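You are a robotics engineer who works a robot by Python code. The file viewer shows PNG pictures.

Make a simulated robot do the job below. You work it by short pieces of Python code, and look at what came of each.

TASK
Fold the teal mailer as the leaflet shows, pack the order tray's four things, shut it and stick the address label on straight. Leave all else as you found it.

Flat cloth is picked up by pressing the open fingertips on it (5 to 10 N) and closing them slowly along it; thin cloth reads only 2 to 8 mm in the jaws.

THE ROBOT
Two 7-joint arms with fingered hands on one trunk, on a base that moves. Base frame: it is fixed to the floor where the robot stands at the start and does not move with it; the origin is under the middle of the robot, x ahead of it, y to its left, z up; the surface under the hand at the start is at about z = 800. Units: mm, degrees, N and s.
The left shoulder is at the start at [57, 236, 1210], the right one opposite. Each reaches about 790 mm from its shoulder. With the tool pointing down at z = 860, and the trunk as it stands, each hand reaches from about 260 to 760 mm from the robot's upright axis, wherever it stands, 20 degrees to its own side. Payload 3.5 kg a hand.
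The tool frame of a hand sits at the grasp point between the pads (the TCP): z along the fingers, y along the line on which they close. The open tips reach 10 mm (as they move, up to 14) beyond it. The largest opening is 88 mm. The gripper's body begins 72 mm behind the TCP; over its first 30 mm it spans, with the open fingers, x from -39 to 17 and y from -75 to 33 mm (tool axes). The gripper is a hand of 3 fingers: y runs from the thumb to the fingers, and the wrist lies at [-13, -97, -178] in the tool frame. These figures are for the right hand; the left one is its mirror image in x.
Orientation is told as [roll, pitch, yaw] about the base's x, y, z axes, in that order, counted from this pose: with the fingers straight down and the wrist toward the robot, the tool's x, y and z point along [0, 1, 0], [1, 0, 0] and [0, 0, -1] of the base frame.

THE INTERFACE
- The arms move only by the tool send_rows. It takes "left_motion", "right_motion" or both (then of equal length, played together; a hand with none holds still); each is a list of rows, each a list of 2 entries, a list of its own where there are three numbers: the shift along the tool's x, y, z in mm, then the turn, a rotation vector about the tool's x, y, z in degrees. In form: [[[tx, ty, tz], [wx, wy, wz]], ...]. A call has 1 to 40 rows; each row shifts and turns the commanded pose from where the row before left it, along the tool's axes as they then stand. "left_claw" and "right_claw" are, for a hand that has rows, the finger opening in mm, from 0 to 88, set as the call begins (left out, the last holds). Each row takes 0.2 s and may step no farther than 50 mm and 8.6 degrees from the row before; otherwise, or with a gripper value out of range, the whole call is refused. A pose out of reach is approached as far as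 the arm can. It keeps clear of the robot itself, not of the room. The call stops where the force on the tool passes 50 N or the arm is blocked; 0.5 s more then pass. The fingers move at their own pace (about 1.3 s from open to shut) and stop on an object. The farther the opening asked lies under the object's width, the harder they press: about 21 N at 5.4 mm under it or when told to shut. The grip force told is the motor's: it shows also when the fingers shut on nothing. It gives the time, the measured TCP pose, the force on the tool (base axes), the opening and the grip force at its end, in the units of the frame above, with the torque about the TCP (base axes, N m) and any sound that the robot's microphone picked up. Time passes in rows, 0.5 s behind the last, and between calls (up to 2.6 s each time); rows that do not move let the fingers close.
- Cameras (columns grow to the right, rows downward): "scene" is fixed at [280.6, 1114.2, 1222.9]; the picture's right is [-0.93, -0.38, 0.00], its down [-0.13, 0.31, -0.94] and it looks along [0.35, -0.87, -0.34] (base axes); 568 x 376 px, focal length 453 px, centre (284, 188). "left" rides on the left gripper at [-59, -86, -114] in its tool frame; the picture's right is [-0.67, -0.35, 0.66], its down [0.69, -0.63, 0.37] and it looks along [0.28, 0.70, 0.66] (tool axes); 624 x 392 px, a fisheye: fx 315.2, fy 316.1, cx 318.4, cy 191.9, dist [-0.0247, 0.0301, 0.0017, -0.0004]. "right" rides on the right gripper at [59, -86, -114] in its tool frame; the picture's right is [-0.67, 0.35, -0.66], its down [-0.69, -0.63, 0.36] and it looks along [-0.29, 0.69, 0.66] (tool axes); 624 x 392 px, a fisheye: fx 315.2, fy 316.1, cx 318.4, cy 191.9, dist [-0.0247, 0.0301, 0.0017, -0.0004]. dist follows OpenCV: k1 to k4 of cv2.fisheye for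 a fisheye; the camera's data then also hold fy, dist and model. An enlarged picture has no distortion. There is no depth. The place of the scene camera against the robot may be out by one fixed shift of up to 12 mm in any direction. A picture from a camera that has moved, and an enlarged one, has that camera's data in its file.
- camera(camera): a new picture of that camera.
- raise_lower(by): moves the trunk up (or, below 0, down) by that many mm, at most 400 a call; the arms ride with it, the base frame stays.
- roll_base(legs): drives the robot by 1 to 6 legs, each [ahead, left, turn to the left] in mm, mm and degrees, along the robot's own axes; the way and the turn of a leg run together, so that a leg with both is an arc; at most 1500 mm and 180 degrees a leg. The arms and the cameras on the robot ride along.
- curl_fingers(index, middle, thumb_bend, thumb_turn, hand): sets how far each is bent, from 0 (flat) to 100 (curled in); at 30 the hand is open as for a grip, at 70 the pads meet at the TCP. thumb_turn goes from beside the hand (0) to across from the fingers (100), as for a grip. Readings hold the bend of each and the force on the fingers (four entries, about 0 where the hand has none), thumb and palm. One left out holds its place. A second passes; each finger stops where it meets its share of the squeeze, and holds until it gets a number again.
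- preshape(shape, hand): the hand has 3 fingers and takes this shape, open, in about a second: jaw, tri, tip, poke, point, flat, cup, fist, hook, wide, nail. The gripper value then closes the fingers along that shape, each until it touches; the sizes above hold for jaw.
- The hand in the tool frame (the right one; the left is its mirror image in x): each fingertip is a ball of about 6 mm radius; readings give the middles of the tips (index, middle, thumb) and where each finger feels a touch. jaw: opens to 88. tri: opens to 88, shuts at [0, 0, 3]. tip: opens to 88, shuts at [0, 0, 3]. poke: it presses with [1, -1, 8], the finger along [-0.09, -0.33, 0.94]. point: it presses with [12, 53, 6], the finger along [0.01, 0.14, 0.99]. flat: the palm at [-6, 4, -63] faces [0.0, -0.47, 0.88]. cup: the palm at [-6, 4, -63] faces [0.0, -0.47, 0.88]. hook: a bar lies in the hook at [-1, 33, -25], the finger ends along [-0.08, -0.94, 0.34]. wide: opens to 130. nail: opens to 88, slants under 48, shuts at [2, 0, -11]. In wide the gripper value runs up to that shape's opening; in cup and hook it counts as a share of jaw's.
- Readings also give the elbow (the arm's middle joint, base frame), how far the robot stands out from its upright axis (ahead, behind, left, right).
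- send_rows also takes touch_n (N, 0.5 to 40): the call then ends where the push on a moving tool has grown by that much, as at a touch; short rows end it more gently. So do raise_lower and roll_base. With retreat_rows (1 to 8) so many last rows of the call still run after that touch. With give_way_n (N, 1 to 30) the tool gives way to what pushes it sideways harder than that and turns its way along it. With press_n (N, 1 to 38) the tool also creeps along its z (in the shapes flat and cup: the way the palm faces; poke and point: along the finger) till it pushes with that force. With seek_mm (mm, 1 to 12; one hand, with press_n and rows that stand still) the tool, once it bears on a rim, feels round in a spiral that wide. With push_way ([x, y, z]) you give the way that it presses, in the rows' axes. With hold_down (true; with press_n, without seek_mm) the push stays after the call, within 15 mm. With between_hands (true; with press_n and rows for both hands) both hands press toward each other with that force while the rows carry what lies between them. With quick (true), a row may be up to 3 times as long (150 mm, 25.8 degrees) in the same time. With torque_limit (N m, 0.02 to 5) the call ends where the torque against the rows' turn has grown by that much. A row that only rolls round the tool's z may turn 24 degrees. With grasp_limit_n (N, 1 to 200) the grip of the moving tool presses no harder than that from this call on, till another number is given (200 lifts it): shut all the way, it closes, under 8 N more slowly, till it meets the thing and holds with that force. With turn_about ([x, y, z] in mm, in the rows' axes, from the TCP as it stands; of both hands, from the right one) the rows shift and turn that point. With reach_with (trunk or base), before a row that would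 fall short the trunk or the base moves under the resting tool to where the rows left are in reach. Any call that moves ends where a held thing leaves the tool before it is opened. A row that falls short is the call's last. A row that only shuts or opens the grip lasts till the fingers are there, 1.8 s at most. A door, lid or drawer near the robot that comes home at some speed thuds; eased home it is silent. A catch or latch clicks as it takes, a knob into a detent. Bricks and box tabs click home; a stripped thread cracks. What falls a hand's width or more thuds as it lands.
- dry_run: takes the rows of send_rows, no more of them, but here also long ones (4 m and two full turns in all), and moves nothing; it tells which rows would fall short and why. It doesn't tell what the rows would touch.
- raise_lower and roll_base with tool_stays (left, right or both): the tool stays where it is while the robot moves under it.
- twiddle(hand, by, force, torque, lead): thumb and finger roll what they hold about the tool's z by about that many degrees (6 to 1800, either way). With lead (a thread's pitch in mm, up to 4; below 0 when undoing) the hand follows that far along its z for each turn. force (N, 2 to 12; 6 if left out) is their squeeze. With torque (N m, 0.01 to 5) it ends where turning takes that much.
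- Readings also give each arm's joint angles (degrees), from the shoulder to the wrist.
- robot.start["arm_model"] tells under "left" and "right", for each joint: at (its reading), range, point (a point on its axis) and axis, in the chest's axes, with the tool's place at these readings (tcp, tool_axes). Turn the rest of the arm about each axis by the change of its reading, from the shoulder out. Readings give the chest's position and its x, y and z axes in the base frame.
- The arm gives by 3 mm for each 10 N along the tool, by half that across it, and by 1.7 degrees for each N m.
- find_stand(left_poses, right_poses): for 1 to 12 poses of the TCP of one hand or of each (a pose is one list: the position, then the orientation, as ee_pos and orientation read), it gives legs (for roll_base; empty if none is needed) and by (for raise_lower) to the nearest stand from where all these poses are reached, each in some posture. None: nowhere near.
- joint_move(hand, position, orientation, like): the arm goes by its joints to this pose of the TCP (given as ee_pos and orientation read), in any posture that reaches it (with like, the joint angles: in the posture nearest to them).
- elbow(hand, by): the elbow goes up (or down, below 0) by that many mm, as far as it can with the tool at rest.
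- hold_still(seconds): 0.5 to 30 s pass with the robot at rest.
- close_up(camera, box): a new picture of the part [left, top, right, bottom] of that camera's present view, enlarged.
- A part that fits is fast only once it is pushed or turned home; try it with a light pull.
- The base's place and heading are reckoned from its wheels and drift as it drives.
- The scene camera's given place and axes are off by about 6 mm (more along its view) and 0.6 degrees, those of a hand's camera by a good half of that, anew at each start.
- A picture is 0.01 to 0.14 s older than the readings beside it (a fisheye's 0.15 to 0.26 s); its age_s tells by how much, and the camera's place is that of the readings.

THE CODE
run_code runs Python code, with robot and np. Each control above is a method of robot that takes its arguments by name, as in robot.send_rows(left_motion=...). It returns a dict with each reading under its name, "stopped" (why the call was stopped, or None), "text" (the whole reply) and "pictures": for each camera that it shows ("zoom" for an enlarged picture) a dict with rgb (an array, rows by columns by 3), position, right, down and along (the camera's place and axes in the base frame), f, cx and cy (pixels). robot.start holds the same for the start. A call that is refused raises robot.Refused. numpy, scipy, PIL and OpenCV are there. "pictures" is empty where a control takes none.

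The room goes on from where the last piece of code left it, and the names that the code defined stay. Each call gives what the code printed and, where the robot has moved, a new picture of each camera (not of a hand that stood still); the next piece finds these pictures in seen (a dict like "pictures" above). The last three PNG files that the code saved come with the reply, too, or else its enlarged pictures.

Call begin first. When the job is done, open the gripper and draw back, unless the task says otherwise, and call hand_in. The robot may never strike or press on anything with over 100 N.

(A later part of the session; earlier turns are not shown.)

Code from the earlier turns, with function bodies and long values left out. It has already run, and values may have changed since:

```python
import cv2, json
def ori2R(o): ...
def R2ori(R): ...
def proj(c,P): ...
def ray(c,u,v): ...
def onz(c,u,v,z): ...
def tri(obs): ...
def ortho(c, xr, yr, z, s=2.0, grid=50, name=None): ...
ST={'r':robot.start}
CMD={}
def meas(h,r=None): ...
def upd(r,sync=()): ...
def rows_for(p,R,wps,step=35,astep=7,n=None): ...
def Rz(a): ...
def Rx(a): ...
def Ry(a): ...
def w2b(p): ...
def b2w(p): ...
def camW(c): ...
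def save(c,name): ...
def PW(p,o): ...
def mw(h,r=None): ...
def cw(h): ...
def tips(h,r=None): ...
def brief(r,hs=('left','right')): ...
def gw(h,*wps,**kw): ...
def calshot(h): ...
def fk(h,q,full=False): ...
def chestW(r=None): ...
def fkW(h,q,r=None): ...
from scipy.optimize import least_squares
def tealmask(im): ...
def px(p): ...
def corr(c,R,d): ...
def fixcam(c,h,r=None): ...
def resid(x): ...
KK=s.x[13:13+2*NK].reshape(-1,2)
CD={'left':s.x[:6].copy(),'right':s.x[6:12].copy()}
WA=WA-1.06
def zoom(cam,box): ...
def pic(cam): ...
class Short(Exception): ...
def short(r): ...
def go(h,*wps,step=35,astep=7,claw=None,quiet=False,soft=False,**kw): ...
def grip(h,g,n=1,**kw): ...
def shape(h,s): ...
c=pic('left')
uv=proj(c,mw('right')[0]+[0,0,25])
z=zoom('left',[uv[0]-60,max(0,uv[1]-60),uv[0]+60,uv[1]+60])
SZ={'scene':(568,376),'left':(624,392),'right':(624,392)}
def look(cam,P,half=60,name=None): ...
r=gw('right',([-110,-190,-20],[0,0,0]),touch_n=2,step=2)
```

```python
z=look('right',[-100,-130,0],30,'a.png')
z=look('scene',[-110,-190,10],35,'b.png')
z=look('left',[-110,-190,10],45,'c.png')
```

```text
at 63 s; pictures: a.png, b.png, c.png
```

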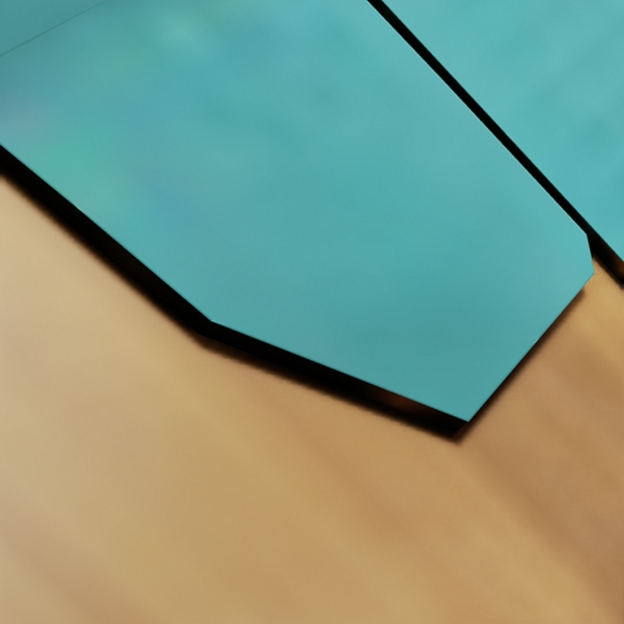

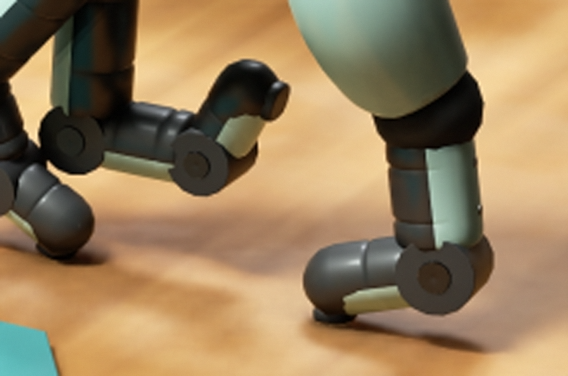

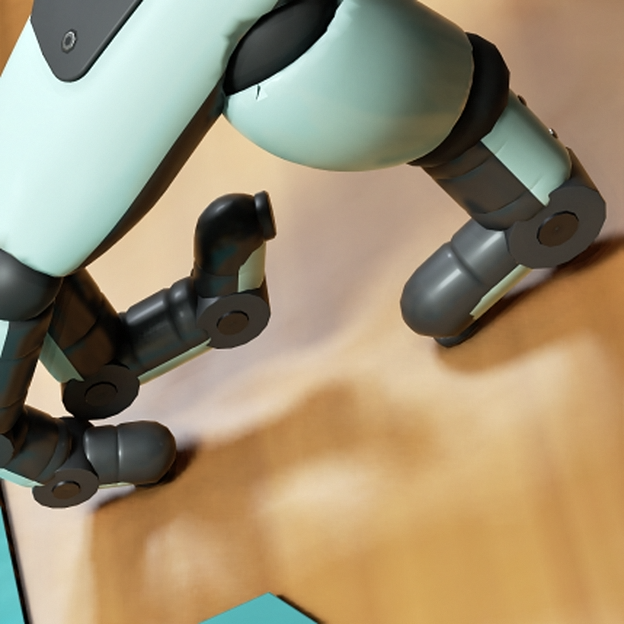

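```python
gw('right',([-110,-190,30],[0,0,0]),quiet=True)
gw('right',([-90,-170,60],[21,0,0]))
def toolview(c,h,yr=(-130,110),zr=(-150,30),s=2.0,label=''):
    p,R=mw(h); Y=yr[1]-(np.arange(int((yr[1]-yr[0])*s))+.5)/s; Z=zr[0]+(np.arange(int((zr[1]-zr[0])*s))+.5)/s
    ZZ,YY=np.meshgrid(Z,Y,indexing='ij'); P=p+YY[...,None]*R[:,1]+ZZ[...,None]*R[:,2]
    uv=proj(c,P).astype(np.float32)-.5; im=np.ascontiguousarray(cv2.remap(c['rgb'],uv[...,0],uv[...,1],cv2.INTER_CUBIC)); ov=im.copy()
    for y in range(-120,yr[1],20):
        a=int((yr[1]-y)*s); cv2.line(ov,(a,0),(a,im.shape[0]),(255,255,255),1); cv2.putText(im,str(y),(a,10),0,.3,(255,0,0),1);cv2.putText(ov,str(y),(a,10),0,.3,(255,0,0),1)
    for z in range(-140,zr[1],20):
        a=int((z-zr[0])*s); cv2.line(ov,(0,a),(im.shape[1],a),(255,255,255),1); cv2.putText(im,str(z),(0,a),0,.3,(255,0,0),1);cv2.putText(ov,str(z),(0,a),0,.3,(255,0,0),1)
    im=cv2.addWeighted(im,.7,ov,.3,0)
    for t in ST['r'][h+'_fingertips']: cv2.circle(im,(int((yr[1]-t[1])*s),int((t[2]-zr[0])*s)),int(6*s),(255,0,0),1)
    cv2.putText(im,label,(30,im.shape[0]-8),0,.6,(0,0,255),2)
    return im
V=[]
def snap(lbl):
    p,R=mw('right'); V.append(toolview(look('scene',p+R@[0,-10,-60],100),'right',label=lbl))
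snap('nail40')
shape('right','jaw'); snap('jaw88'); r=grip('right',0); print(r['right_fingertips'],r['right_bend']); snap('jaw0')
shape('right','tip'); r=grip('right',20); print(r['right_fingertips'],r['right_bend']); snap('tip20')
for sname in('poke','point','hook','flat','wide'):
    shape('right',sname); snap(sname)
save(np.vstack([np.hstack(V[i:i+3]) for i in range(0,9,3)]),'a.png')
```

```text
t=64.6 stop=None
 right: p=[ -90.2 -169.4   60.5] o=[20.7  0.1 -0.1] F=[-0.4  0.   0.7] gap=40.3 gf=0.0 ff=[0.0, 0.1, 0.1, 0.0, 0.0, 0.0]
right jaw [[3.3, 49.2, 1.9], [-9.2, 45.6, 3.4], [0.2, -49.8, 0.9]] [32.0, 34.0, 35.0, 98.0] 78.3
[[4.1, 2.2, 2.5], [-8.6, 0.9, 1.8], [0.0, -5.1, 1.3]] [70.0, 72.0, 70.0, 100.0]
right tip [[1.3, 42.9, 4.1], [-6.8, -5.3, -37.8], [-0.2, -45.7, 2.9]] [35.0, 92.0, 32.0, 98.0] 79.9
[[0.4, 15.6, 2.7], [-7.7, -3.0, -40.0], [-0.8, -15.4, 1.7]] [61.0, 93.0, 62.0, 100.0]
right poke [[1.3, 6.3, 4.4], [-7.7, -3.0, -35.4], [8.2, 2.8, -32.8]] [64.0, 89.0, 100.0, 94.0] 0.0
right point [[11.8, 57.3, -2.1], [-8.5, -6.6, -45.9], [16.0, 29.2, -23.2]] [25.0, 98.0, 94.0, 56.0] 0.0
right hook [[6.6, 28.2, -13.8], [-9.8, 31.9, -8.7], [40.5, 40.8, -36.1]] [59.0, 51.0, 78.0, 16.0] 40.0
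right flat [[10.2, 77.9, -17.5], [-8.6, 85.5, -11.4], [34.9, 46.8, -39.4]] [3.0, 4.0, 32.0, 4.0] 80.6
right wide [[4.9, 71.3, -13.3], [-9.0, 72.3, -10.6], [9.9, -61.8, -7.4]] [12.0, 15.0, 2.0, 76.0] 108.6
at 79 s; pictures: scene, right, a.png
```

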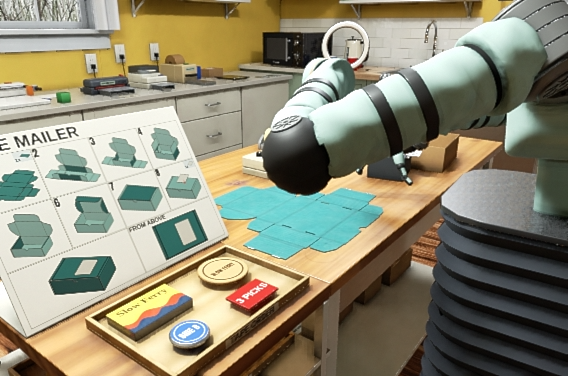

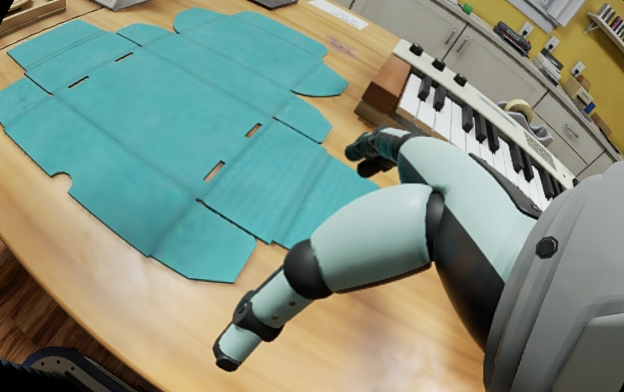

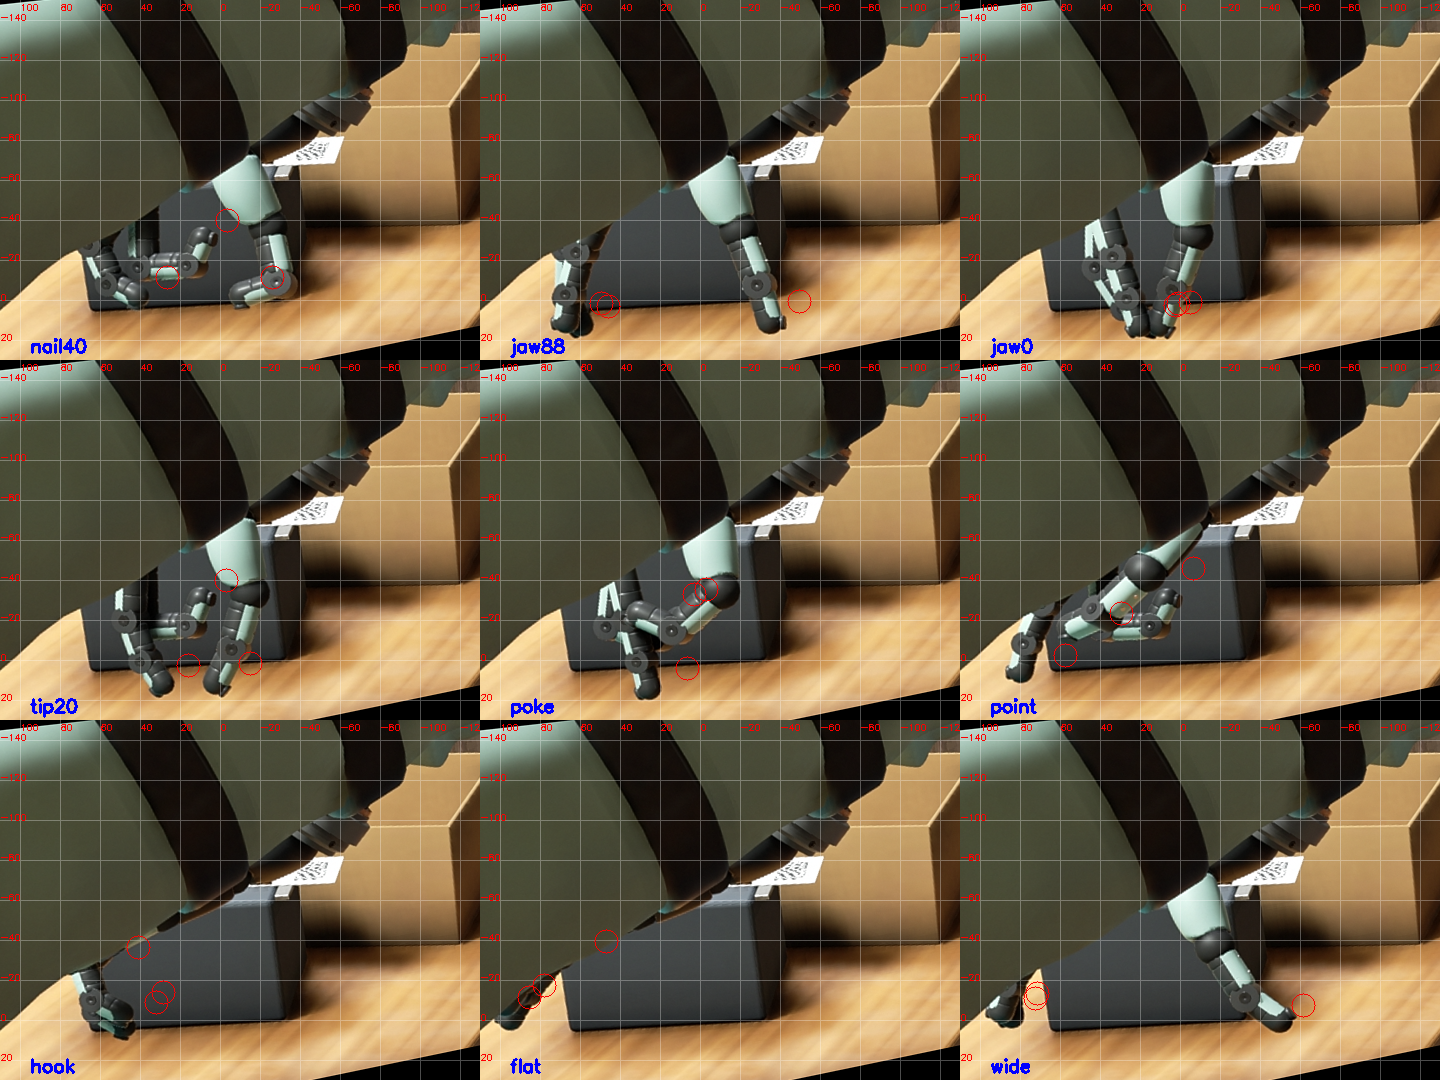

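```python
gw('left',([-40,150,260],[0,0,-20]))
shape('right','jaw'); gw('right',([-90,-200,120],[0,0,0]))
Mk=Rz(1.06)[:2,:2]
KW=(KK-np.array([-3.3,-7.7]))@Mk.T; print(KW)
zs=zoom('scene',[205,165,395,275]); save(zs,'a.png')
ortho(zs,(-140,300),(-240,240),2.2,2.2,20,'o1.png')
im=zs['rgb'].copy()
for k in KW:
    u,v=proj(zs,[*k,2.2]); cv2.circle(im,(int(u),int(v)),2,(255,0,0),-1)
save(cv2.resize(im,None,fx=2,fy=2,interpolation=cv2.INTER_CUBIC),'a.png')
```

```text
t=80.8 stop=None
 left: p=[-42.2 148.1 258.1] o=[ -0.3  -0.2 -20. ] F=[-0.1  0.1 -0.9] gap=87.6 gf=0.0 ff=[0.0, 0.0, 0.0, 0.0, 0.1, 0.0]
right jaw [[5.3, 50.1, 2.4], [-8.8, 51.3, 1.5], [0.0, -51.4, 1.4]] [30.0, 29.0, 26.0, 99.0] 87.3
t=83.7 stop=None
 right: p=[ -91.3 -199.9  118.9] o=[ 0.  -0.2 -0.1] F=[0.5 0.7 0.3] gap=82.8 gf=0.1 ff=[0.0, 0.1, 0.0, 0.0, 0.1, 0.1]
[[  30.8   86.6]
 [ -30.9   86.7]
 [  31.3  -86.5]
 [ -31.3  -86.6]
 [-109.8   -0.1]
 [ 206.8  131.3]
 [ 207.6 -129.7]
 [  98.4  144.7]
 [  99.1 -143.7]
 [ -98.4 -145. ]
 [  53.1 -213.7]
 [ -52.7 -214. ]
 [ 227.8   81.3]
 [ 227.9  -81.1]]
at 84 s; pictures: scene, right, left, o1.png, a.png
```

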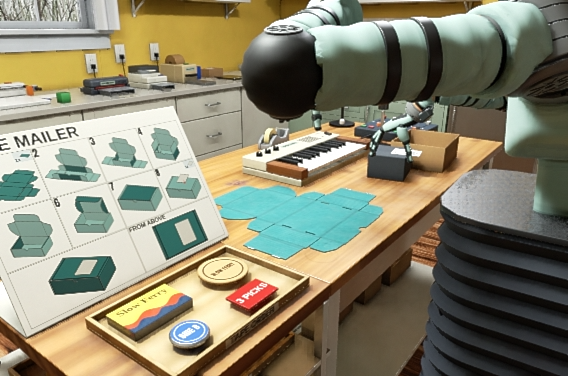

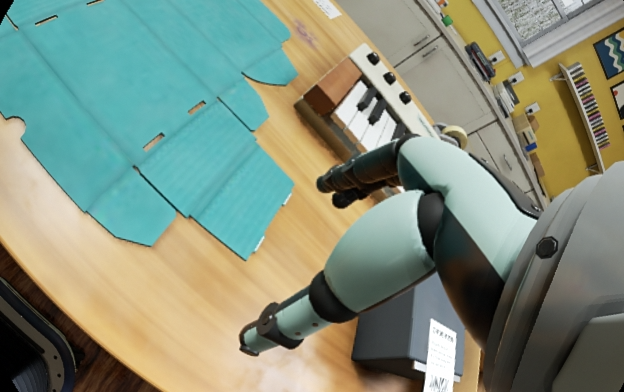

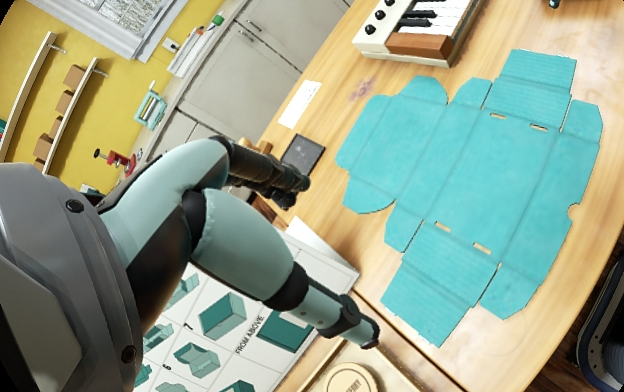

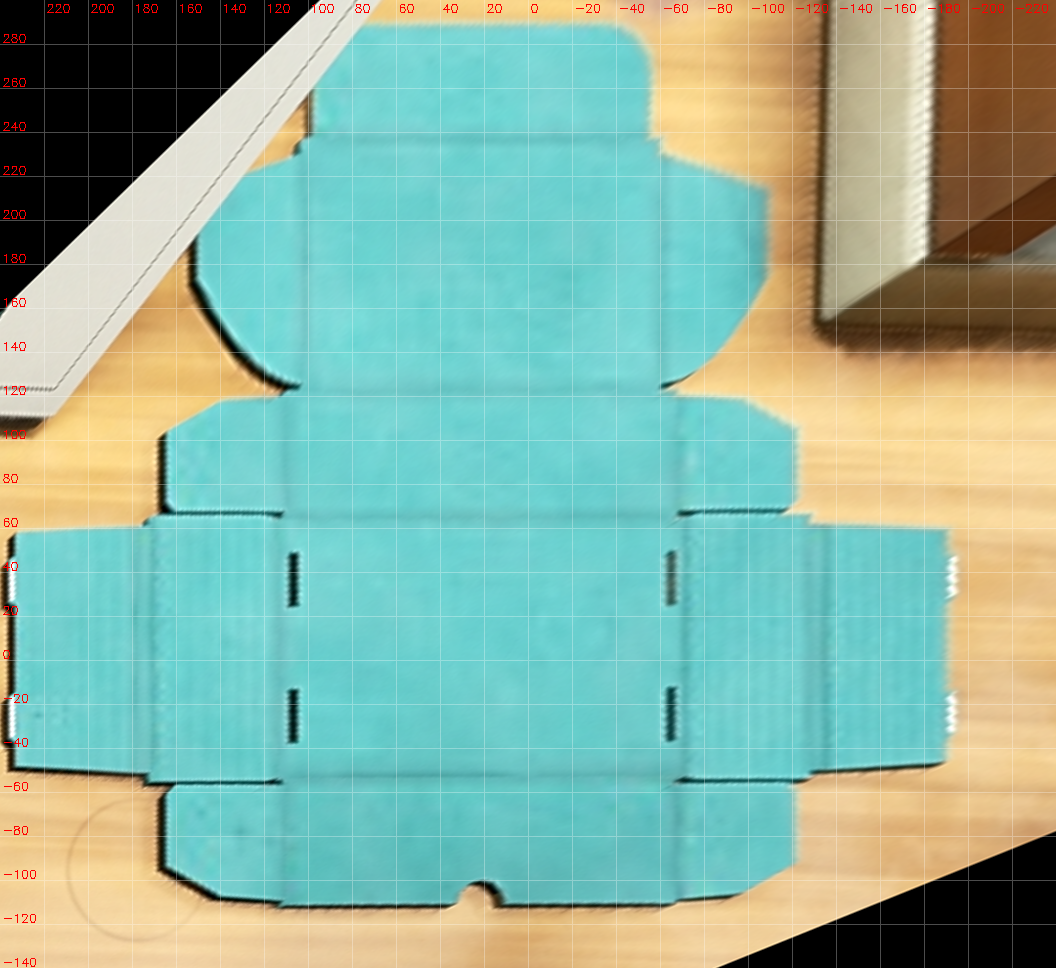

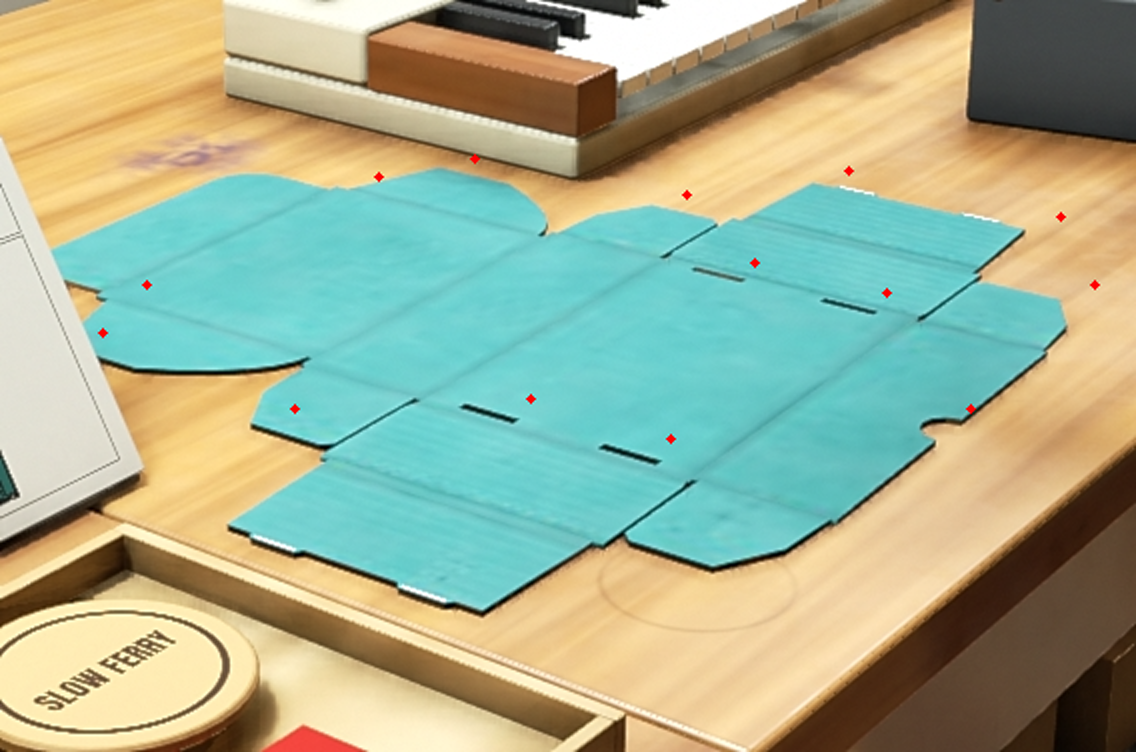

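```python
SP=[((30.8,86.6),(489,413)),((-30.9,86.7),(630,454)),((31.3,-86.5),(718,275)),((-31.3,-86.6),(849,306)),((53.1,-214),(813,184)),((-53,-214),(1024,230)),((53,214),(229,525)),((-53,214),(484,610)),((207.6,-130),(438,167)),((98.4,144.7),(251,425)),((-98.4,-145),(1060,298)),((-98.4,145),(713,568))]
def rs(d):
    c=corr(zs,np.eye(3),d)
    return np.r_[np.concatenate([(proj(c,[*P,2.2])-np.array(q)/2)/0.8 for P,q in SP]),d[:3]/12,d[3:]/0.6]
s2=least_squares(rs,np.zeros(6)); print(s2.x.round(2).tolist(),s2.fun)
SD=s2.x.copy()
def fixcam(c,h,r=None):
    return corr(c,mw(h,r)[1],CD[h]) if h in CD else corr(c,np.eye(3),SD)
def mark(c,pts,rad=6,col=(255,0,0),im=None):
    im=c['rgb'].copy() if im is None else im
    for t in pts:
        u,v=proj(c,t); rr=rad*c['f']/np.linalg.norm(t-c['position']); cv2.circle(im,(int(round(u-.5)),int(round(v-.5))),max(1,int(rr)),col,1)
    return im
z=look('scene',mw('right')[0]+[0,0,40],80); save(mark(z,tips('right')),'a.png')
z=look('left',[60,60,0],190); ortho(z,(-130,290),(-20,230),2.2,3,10,'o1.png');
```

```text
[0.51, -11.02, 2.19, -0.15, 0.24, -0.47] [ 0.7  0.6  0.3  0.4 -0.3 -0.   0.6  0.7 -0.4 -0.8  0.5 -0.6 -0.5 -0.1 -0.3  0.5 -0.3  0.7  0.6 -0.9 -0.7  0.5 -0.2 -1.   0.  -0.9  0.2 -0.2  0.4 -0.8]
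at 84 s; pictures: a.png, o1.png
```

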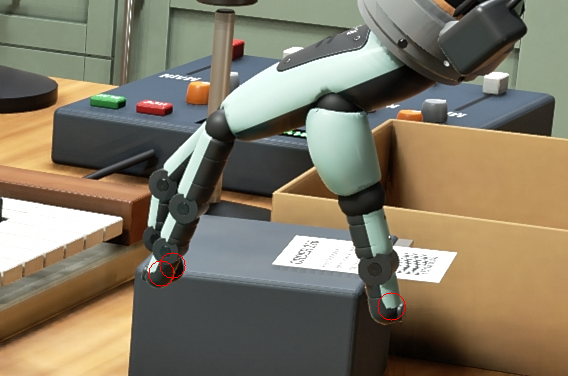

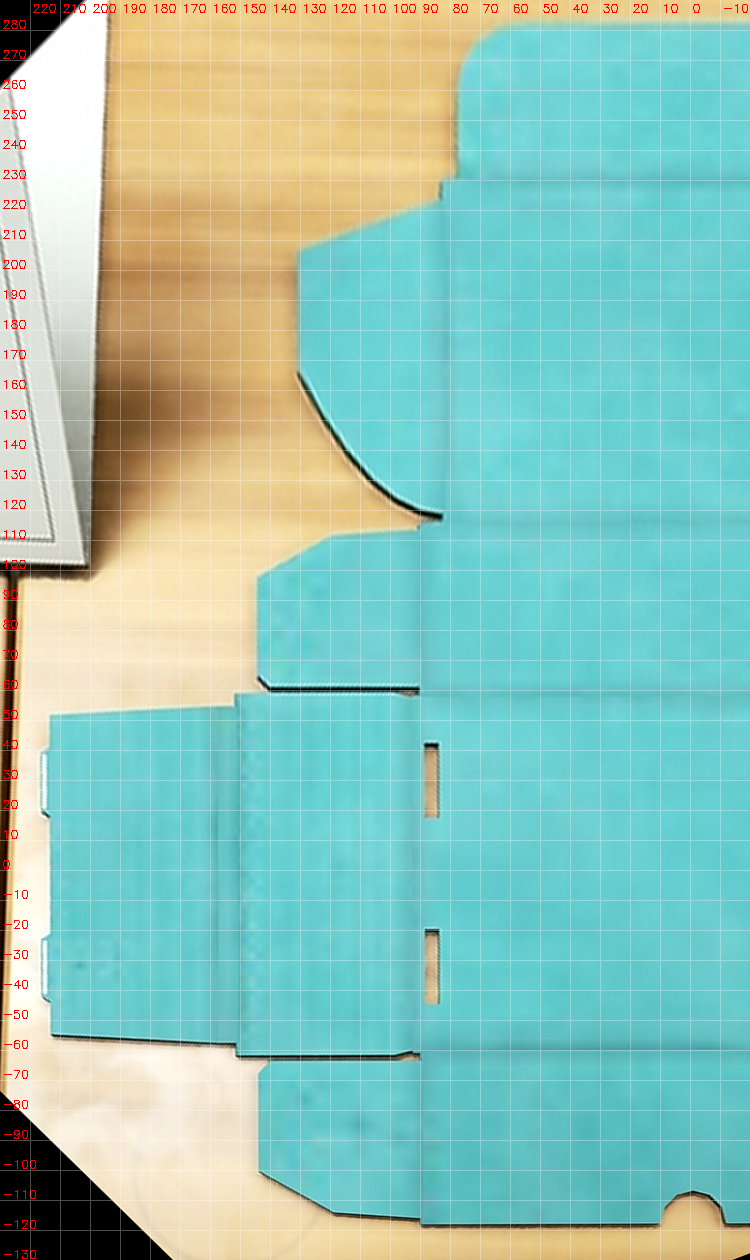

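```python
def curl(h,**k):
    r=upd(robot.curl_fingers(hand=h,**k)); print(h,r[h+'_fingertips'],r[h+'_bend'],r[h+'_finger forces']); return r
def press(h,n,rows=3,**kw):
    r=upd(robot.send_rows(**{h+'_motion':[[[0,0,0],[0,0,0]]]*rows},press_n=n,**kw)); CMD[h]=meas(h); brief(r,(h,)); return r
gw('left',([10,45,60],[0,0,-60]),claw=55)
gw('left',([10,45,15],[0,0,-60]))
press('left',12,hold_down=True); print(tips('left'))
shape('right','nail'); grip('right',40); 
curl('right',index=0,middle=0)
gw('right',([-105,-50,60],[0,0,10]))
print(tips('right'))
```

```text
t=85.6 stop=None
 left: p=[ 7.3 37.9 60. ] o=[ -0.3  -0.3 -60. ] F=[ 0.3 -0.8 -0.4] gap=56.5 gf=0.1 ff=[0.0, 0.0, 0.1, 0.0, 0.0, 0.0]
t=86.4 stop=None
 left: p=[ 7.  39.9 13.4] o=[ -0.3  -0.5 -60. ] F=[-0.4  0.6  0.1] gap=56.5 gf=0.1 ff=[0.0, 0.0, 0.1, 0.1, 0.0, 0.0]
t=87.5 stop=None
 left: p=[ 8.6 38.  12.9] o=[ -0.1  -0.5 -59.9] F=[ 0.3  0.2 12.1] gap=54.9 gf=0.0 ff=[0.0, 4.0, 0.1, 0.1, 8.9, 0.1]
  left_mean force: [1.19, -0.2, 9.87]
  left_still pressing with: 12
  left_touch: [None, [8.0, 33.0, 10.5], [-2.9, -38.8, 9.4]]
  right_mean force: [-0.04, 0.07, 0.18]
[[20.4  6.5  9.9]
 [32.8 14.  10.9]
 [-9.2 67.8  9.6]]
right nail [[0.7, 48.6, 2.0], [-9.5, -1.8, -34.9], [0.2, -49.9, 1.1]] [31.0, 90.0, 34.0, 97.0] 81.3
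right [[7.1, 52.9, -8.1], [-6.9, 11.5, -15.5], [0.5, -27.3, -12.5]] [31.0, 74.0, 39.0, 100.0] [0.0, 0.0, 0.1, 0.0, 0.0, 0.0]
t=93.7 stop=None
 right: p=[-104.1  -48.2   60. ] o=[0.1 0.1 9.6] F=[-0.   0.1  0. ] gap=93.4 gf=0.1 ff=[0.1, 0.0, 0.1, 0.0, 0.0, 0.0]
  left_still pressing with: 12
  left_touch: [[-9.2, 32.6, 10.4], [8.3, 31.7, 9.8], [-2.7, -34.7, 9.3]]
[[ -25.8  -25.3   79.4]
 [ -34.7  -46.1   66.9]
 [-131.1  -52.3   72.5]]
at 94 s; pictures: scene, right, left
```

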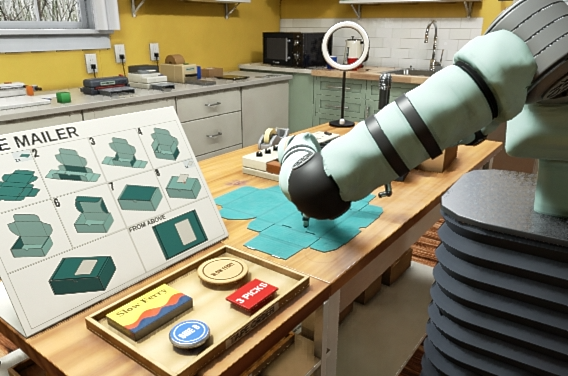

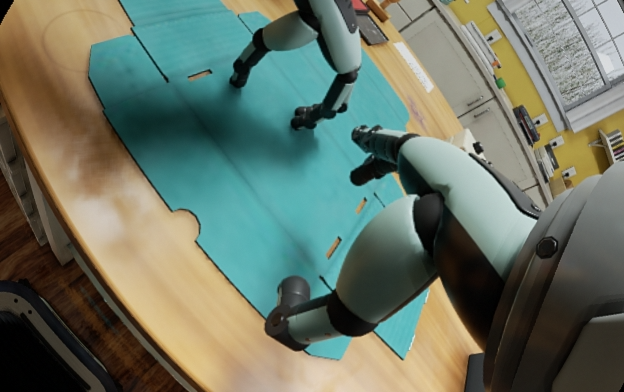

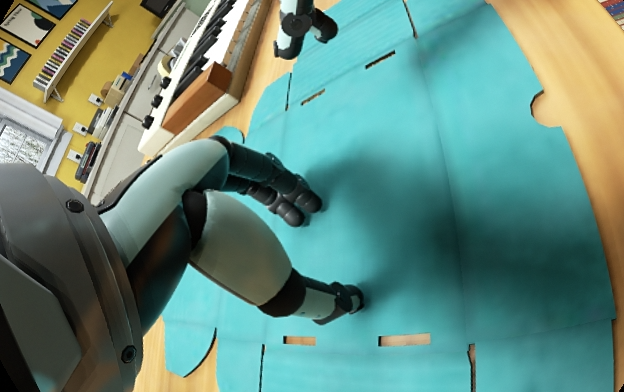

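```python
def still(t=0.5):
    r=upd(robot.hold_still(seconds=t)); return r
def FW(h,r=None):
    r=r or ST['r']; return Rz(WA).T@np.array(r.get(h+'_mean force',r[h+'_force']))
def sync(h):
    r=still(); CMD[h]=meas(h); return r
def touchW(h,r=None):
    r=r or ST['r']; p,R=mw(h,r); return [None if t is None else (p+R@np.array(t)).round(1).tolist() for t in r.get(h+'_touch',[])]
def brief(r,hs=('left','right')):
    s=f"t={r.get('time')}"+(f" STOP={r['stopped'][:110]}" if r.get('stopped') else '')
    for h in hs:
        p,R=mw(h,r)
        s+=f" {h[0]}: p={p} o={R2ori(R)} F={FW(h,r)} gap={r[h+'_finger_gap']} ff={r[h+'_finger forces']}"
        if h+'_touch' in r: s+=f" touch={touchW(h,r)}"
    known=set(robot.start.keys())
    for k in r:
        if k not in known and not any(w in k for w in('joints allow','mean force','_touch','still pressing','stopped in row')): s+=f"\n  {k}: {r[k]}"
    print(s)
def rel(h,d,o=None,**kw):
    p,R=cw(h); return gw(h,(p+np.array(d,float),R if o is None else o),**kw)
still(1); sync('right'); print(ST['r']['right_fingertips'],ST['r']['right_bend'])
gw('right',([-103,-48,3],[0,0,10]))
press('right',3); print(tips('right'))
for i in range(6):
    rel('right',[3,0,0],step=1.5,press_n=3); print(tips('right')[2])
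look('right',tips('right')[2],30,'a.png'); look('left',tips('right')[2],30,'b.png');
```

```text
[[9.6, 81.0, -19.5], [-9.2, 88.6, -17.0], [0.5, -27.3, -12.5]] [0.0, 0.0, 38.0, 100.0]
t=96.1 r: p=[-105.3  -51.1    1.8] o=[ 0.  -0.2 10.2] F=[ 0.8 -0.3  0. ] gap=93.2 ff=[0.1, 0.1, 0.0, 0.1, 0.1, 0.0]
t=97.0 r: p=[-103.4  -49.7   -0.4] o=[ 0.1 -0.1 10.2] F=[ 0.2 -0.2 -0. ] gap=93.9 ff=[0.0, 0.1, 0.0, 0.0, 0.1, 0.0]
[[ -25.5  -26.2   20.6]
 [ -14.7  -43.    15.7]
 [-130.4  -54.1   12.1]]
t=97.9 r: p=[-101.   -50.8   -3. ] o=[ 0.1 -0.1 10.2] F=[-0.2 -0.7 -0.6] gap=94.2 ff=[0.1, 0.1, 0.0, 0.0, 0.1, 0.1]
[-128.   -55.1    9.5]
t=98.6 r: p=[-97.8 -51.   -4.2] o=[ 0.1 -0.1 10.2] F=[0.2 0.  0.7] gap=94.7 ff=[0.0, 0.0, 0.1, 0.0, 0.9, 0.0] touch=[None, None, [-119.8, -57.3, 1.0]]
[-124.8  -55.3    8.3]
t=99.3 r: p=[-96.  -50.6  -5.2] o=[ 0.1  0.  10.1] F=[-1.  -0.9  4.3] gap=95.8 ff=[0.0, 0.0, 0.0, 0.0, 3.3, 0.0] touch=[None, None, [-118.2, -57.4, -0.6]]
[-123.   -54.9    7.3]
t=100.1 r: p=[-94.3 -50.8  -4.9] o=[ 0.1  0.  10.1] F=[-3.6 -0.5  4.6] gap=96.2 ff=[0.0, 0.1, 0.1, 0.0, 6.7, 0.0] touch=[None, None, [-117.4, -56.9, -0.0]]
[-121.8  -54.9    6.9]
t=101.0 r: p=[-91.1 -50.3  -4.9] o=[ 0.1  0.  10.2] F=[-6.2 -1.   4.9] gap=97.2 ff=[0.0, 0.0, 0.0, 0.0, 8.5, 0.0] touch=[None, None, [-115.2, -56.0, 1.3]]
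[-119.4  -55.4    5.9]
t=101.7 r: p=[-88.7 -50.3  -4.5] o=[ 0.1  0.  10.2] F=[-7.  -1.4  3.4] gap=97.3 ff=[0.0, 0.0, 0.1, 0.0, 8.4, 0.0] touch=[None, None, [-113.3, -55.7, 1.3]]
[-117.1  -55.4    6.3]
at 102 s; pictures: scene, right, a.png, b.png
```

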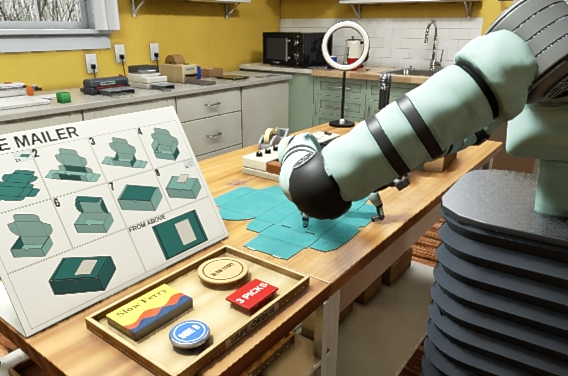

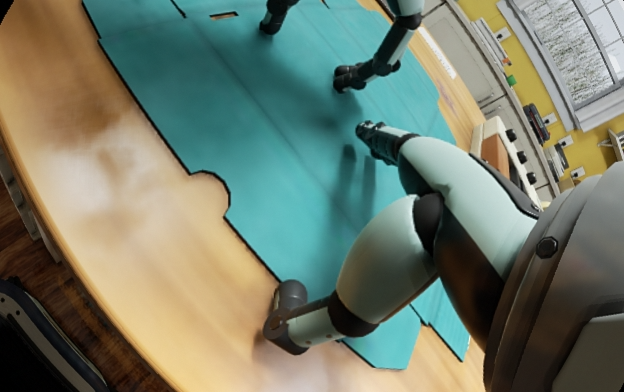

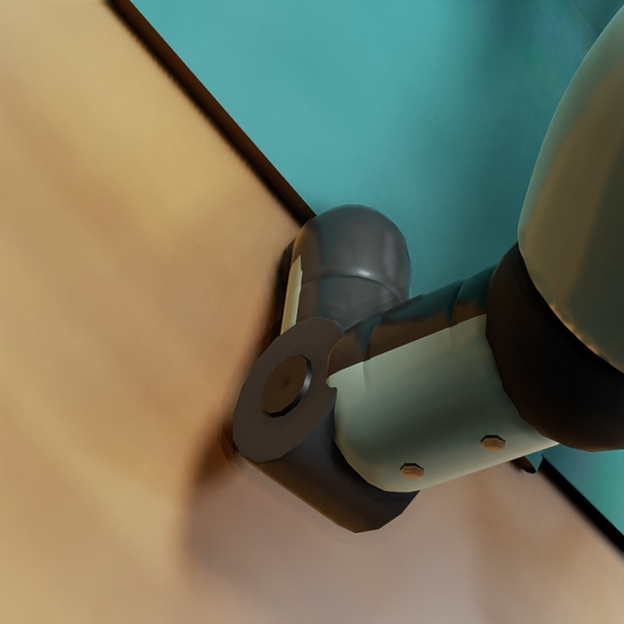

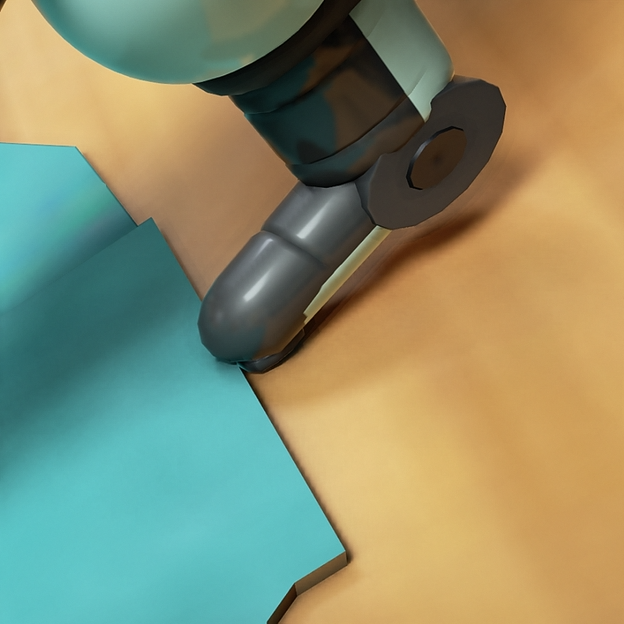

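```python
for i in range(5):
    rel('right',[0.5,0,2],step=1); print(tips('right')[2],FW('left'))
look('right',tips('right')[2],40,'a.png'); look('left',tips('right')[2],40,'b.png');
```

```text
t=102.4 r: p=[-87.7 -50.5  -3.4] o=[ 0.1 -0.1 10.2] F=[-5.3 -1.5  0.1] gap=97.5 ff=[0.1, 0.1, 0.0, 0.1, 5.0, 0.0] touch=[None, None, [-112.6, -57.2, 1.9]]
[-116.1  -55.6    7.3] [ 1.5  1.3 11.4]
t=103.3 r: p=[-87.2 -50.8   0.3] o=[ 0.1 -0.1 10.2] F=[-4.8 -1.1 -0.6] gap=97.5 ff=[0.1, 0.1, 0.1, 0.0, 4.8, 0.0] touch=[None, None, [-113.0, -57.8, 4.4]]
[-115.5  -55.9   11. ] [ 2.3  1.1 11.3]
t=104.0 r: p=[-85.8 -50.6  -0.9] o=[ 0.1 -0.1 10.2] F=[-4.5 -1.8 -1.1] gap=97.6 ff=[0.0, 0.0, 0.1, 0.1, 4.9, 0.1] touch=[None, None, [-110.8, -58.3, 2.8]]
[-114.2  -55.3    9.9] [ 2.4  0.7 12.1]
t=104.7 r: p=[-86.3 -51.1   1.8] o=[ 0.1 -0.1 10.2] F=[-3.7 -1.4 -1.5] gap=97.6 ff=[0.1, 0.0, 0.1, 0.1, 4.5, 0.0] touch=[None, None, [-112.0, -59.6, 5.7]]
[-114.7  -55.8   12.6] [ 2.2  0.6 12.3]
t=105.6 r: p=[-81.8 -51.4   5.9] o=[ 0.2 -0.2 10.1] F=[ 0.4  1.1 -0.4] gap=94.9 ff=[0.0, 0.1, 0.0, 0.1, 0.0, 0.1]
[-108.4  -56.5   18. ] [ 2.1  0.4 11.3]
at 106 s; pictures: scene, right, a.png, b.png
```

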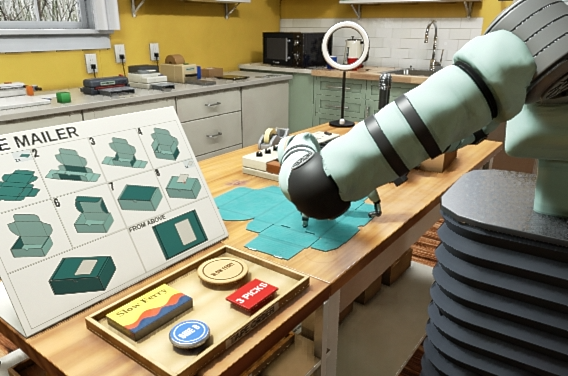

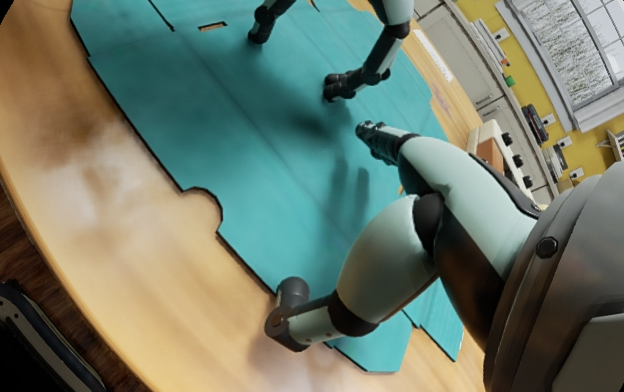

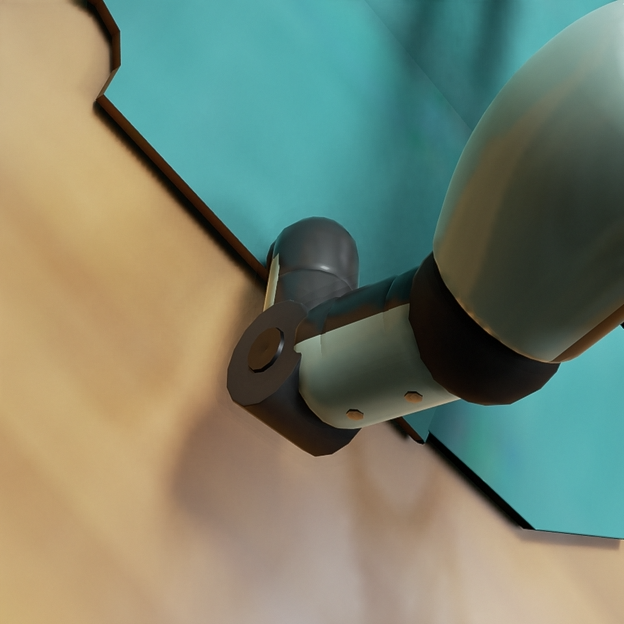

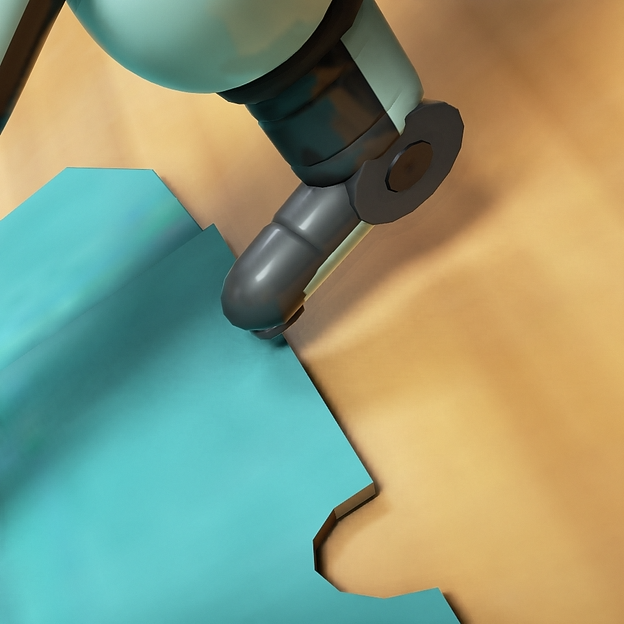

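```python
gw('right',([-105,-50,8],[0,0,10]))
gw('right',([-125,-40,8],[0,-12,10]))
z=look('right',[-117,10,0],25,'a.png'); z2=look('scene',[-90,-60,0],45,'b.png')
ortho(pic('left'),(-140,80),(-160,120),2.2,3,10,'c.png');
```

```text
t=106.2 r: p=[-102.2  -49.6    8.8] o=[-0.3 -0.4 10.2] F=[-0.8 -0.3 -0.2] gap=94.9 ff=[0.0, 0.0, 0.0, 0.1, 0.0, 0.1]
t=107.1 r: p=[-123.4  -39.     9.5] o=[ -0.2 -12.2  10.2] F=[-0.6  0.3  0.6] gap=94.9 ff=[0.0, 0.0, 0.0, 0.0, 0.0, 0.0]
at 107 s; pictures: scene, right, a.png, b.png, c.png
```

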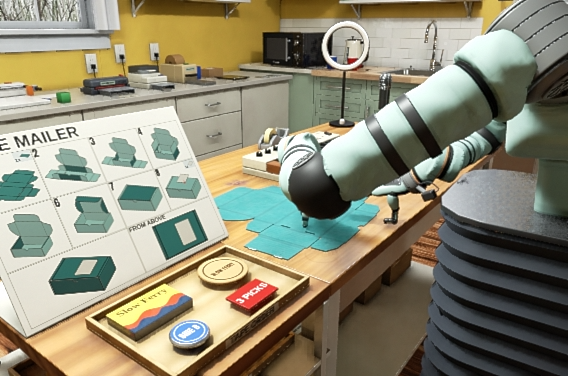

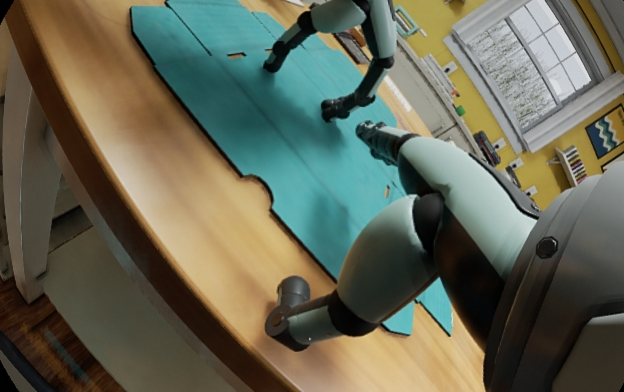

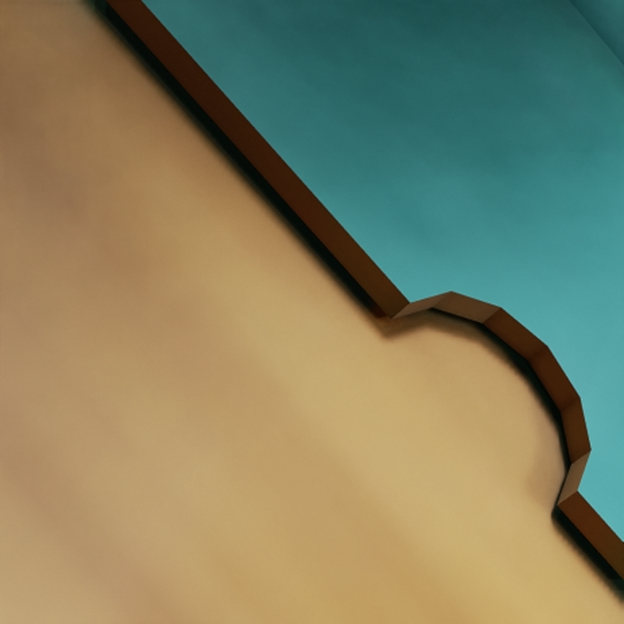

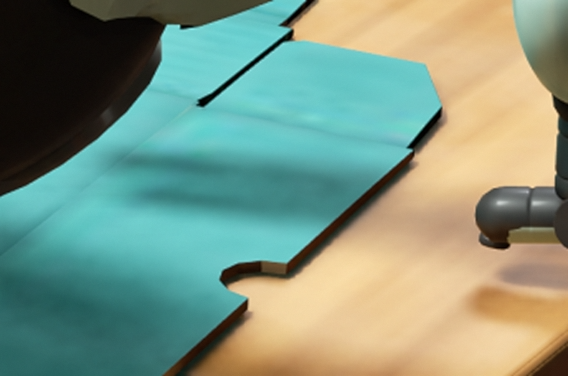

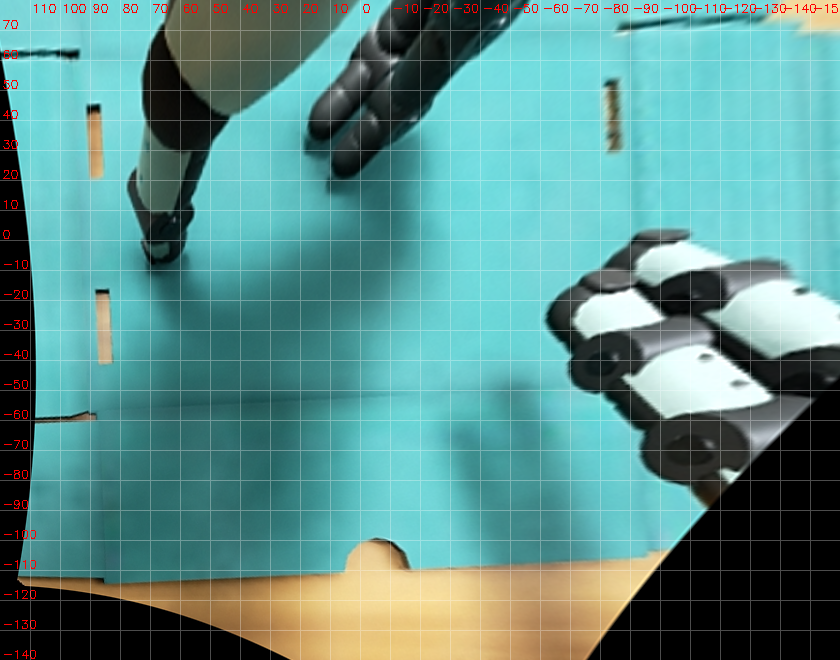

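```python
press('left',20,hold_down=True); print(tips('left'))
sync('right')
gw('right',([-98,-36,0],[0,0,10]))
press('right',2,rows=8); print(tips('right')[2])
for i in range(8):
    r=rel('right',[2.5,0,0],step=1.25,press_n=2); print(tips('right')[2])
    if FW('right')[0]<-5: break
look('left',tips('right')[2],30,'b.png');
```

```text
t=107.8 l: p=[ 9.1 37.1 11.3] o=[ -0.1  -0.1 -60. ] F=[ 2.6  0.  16.9] gap=51.0 ff=[4.1, 2.7, 0.0, 0.0, 12.6, 0.0] touch=[[19.7, 2.2, 2.7], [31.9, 13.2, 2.2], [-11.4, 67.6, 2.6]]
[[20.8  6.1  8.1]
 [32.8 14.   7.5]
 [-6.  64.8  9. ]]
t=109.2 r: p=[-96.5 -37.8  -0.6] o=[ 0.1 -0.2 10.1] F=[-0.1  0.2 -0.3] gap=94.9 ff=[0.1, 0.0, 0.0, 0.1, 0.0, 0.0]
t=110.9 r: p=[-96.5 -37.4  -4.3] o=[ 0.1 -0.2 10.1] F=[-0.1  0.1  0.6] gap=94.8 ff=[0.0, 0.0, 0.0, 0.1, 2.7, 0.0] touch=[None, None, [-119.7, -43.7, 0.9]]
[-123.1  -42.4    7.8]
t=111.7 r: p=[-94.4 -38.   -3.6] o=[ 0.1 -0.2 10.1] F=[-0.9  0.5  0.3] gap=94.9 ff=[0.0, 0.0, 0.1, 0.0, 0.8, 0.0] touch=[None, None, [-116.5, -45.0, 1.1]]
[-121.   -43.     8.5]
t=112.4 r: p=[-91.3 -39.1  -4.8] o=[ 0.1 -0.2 10.1] F=[-1.5 -0.5  3.2] gap=95.4 ff=[0.0, 0.0, 0.0, 0.0, 3.1, 0.0] touch=[None, None, [-114.4, -45.7, 0.3]]
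[-117.8  -44.2    7.3]
t=113.4 r: p=[-89.5 -37.5  -4.4] o=[ 0.1 -0.3 10.1] F=[-1.1 -0.   2.7] gap=95.0 ff=[0.0, 0.0, 0.0, 0.1, 3.6, 0.1] touch=[None, None, [-112.5, -43.9, 0.2]]
[-116.1  -42.5    7.7]
t=114.3 r: p=[-87.4 -37.7  -4. ] o=[ 0.1 -0.2 10.1] F=[-2.8  0.6  2.4] gap=95.9 ff=[0.1, 0.1, 0.0, 0.1, 4.2, 0.0] touch=[None, None, [-110.5, -44.1, 1.8]]
[-115.4  -42.     7.9]
t=115.4 r: p=[-85.9 -37.5  -3.6] o=[ 0.2 -0.2 10.2] F=[-4.7 -0.2  3.8] gap=96.8 ff=[0.0, 0.1, 0.1, 0.0, 7.3, 0.0] touch=[None, None, [-109.2, -44.0, 1.0]]
[-114.5  -42.5    7. ]
t=116.2 r: p=[-86.3 -37.   -4.4] o=[ 0.2 -0.2 10.2] F=[-6.2 -1.3  2.6] gap=97.5 ff=[0.1, 0.0, 0.1, 0.0, 8.2, 0.0] touch=[None, None, [-112.4, -42.4, 0.3]]
[-115.2  -41.9    6.4]
at 116 s; pictures: scene, right, b.png
```

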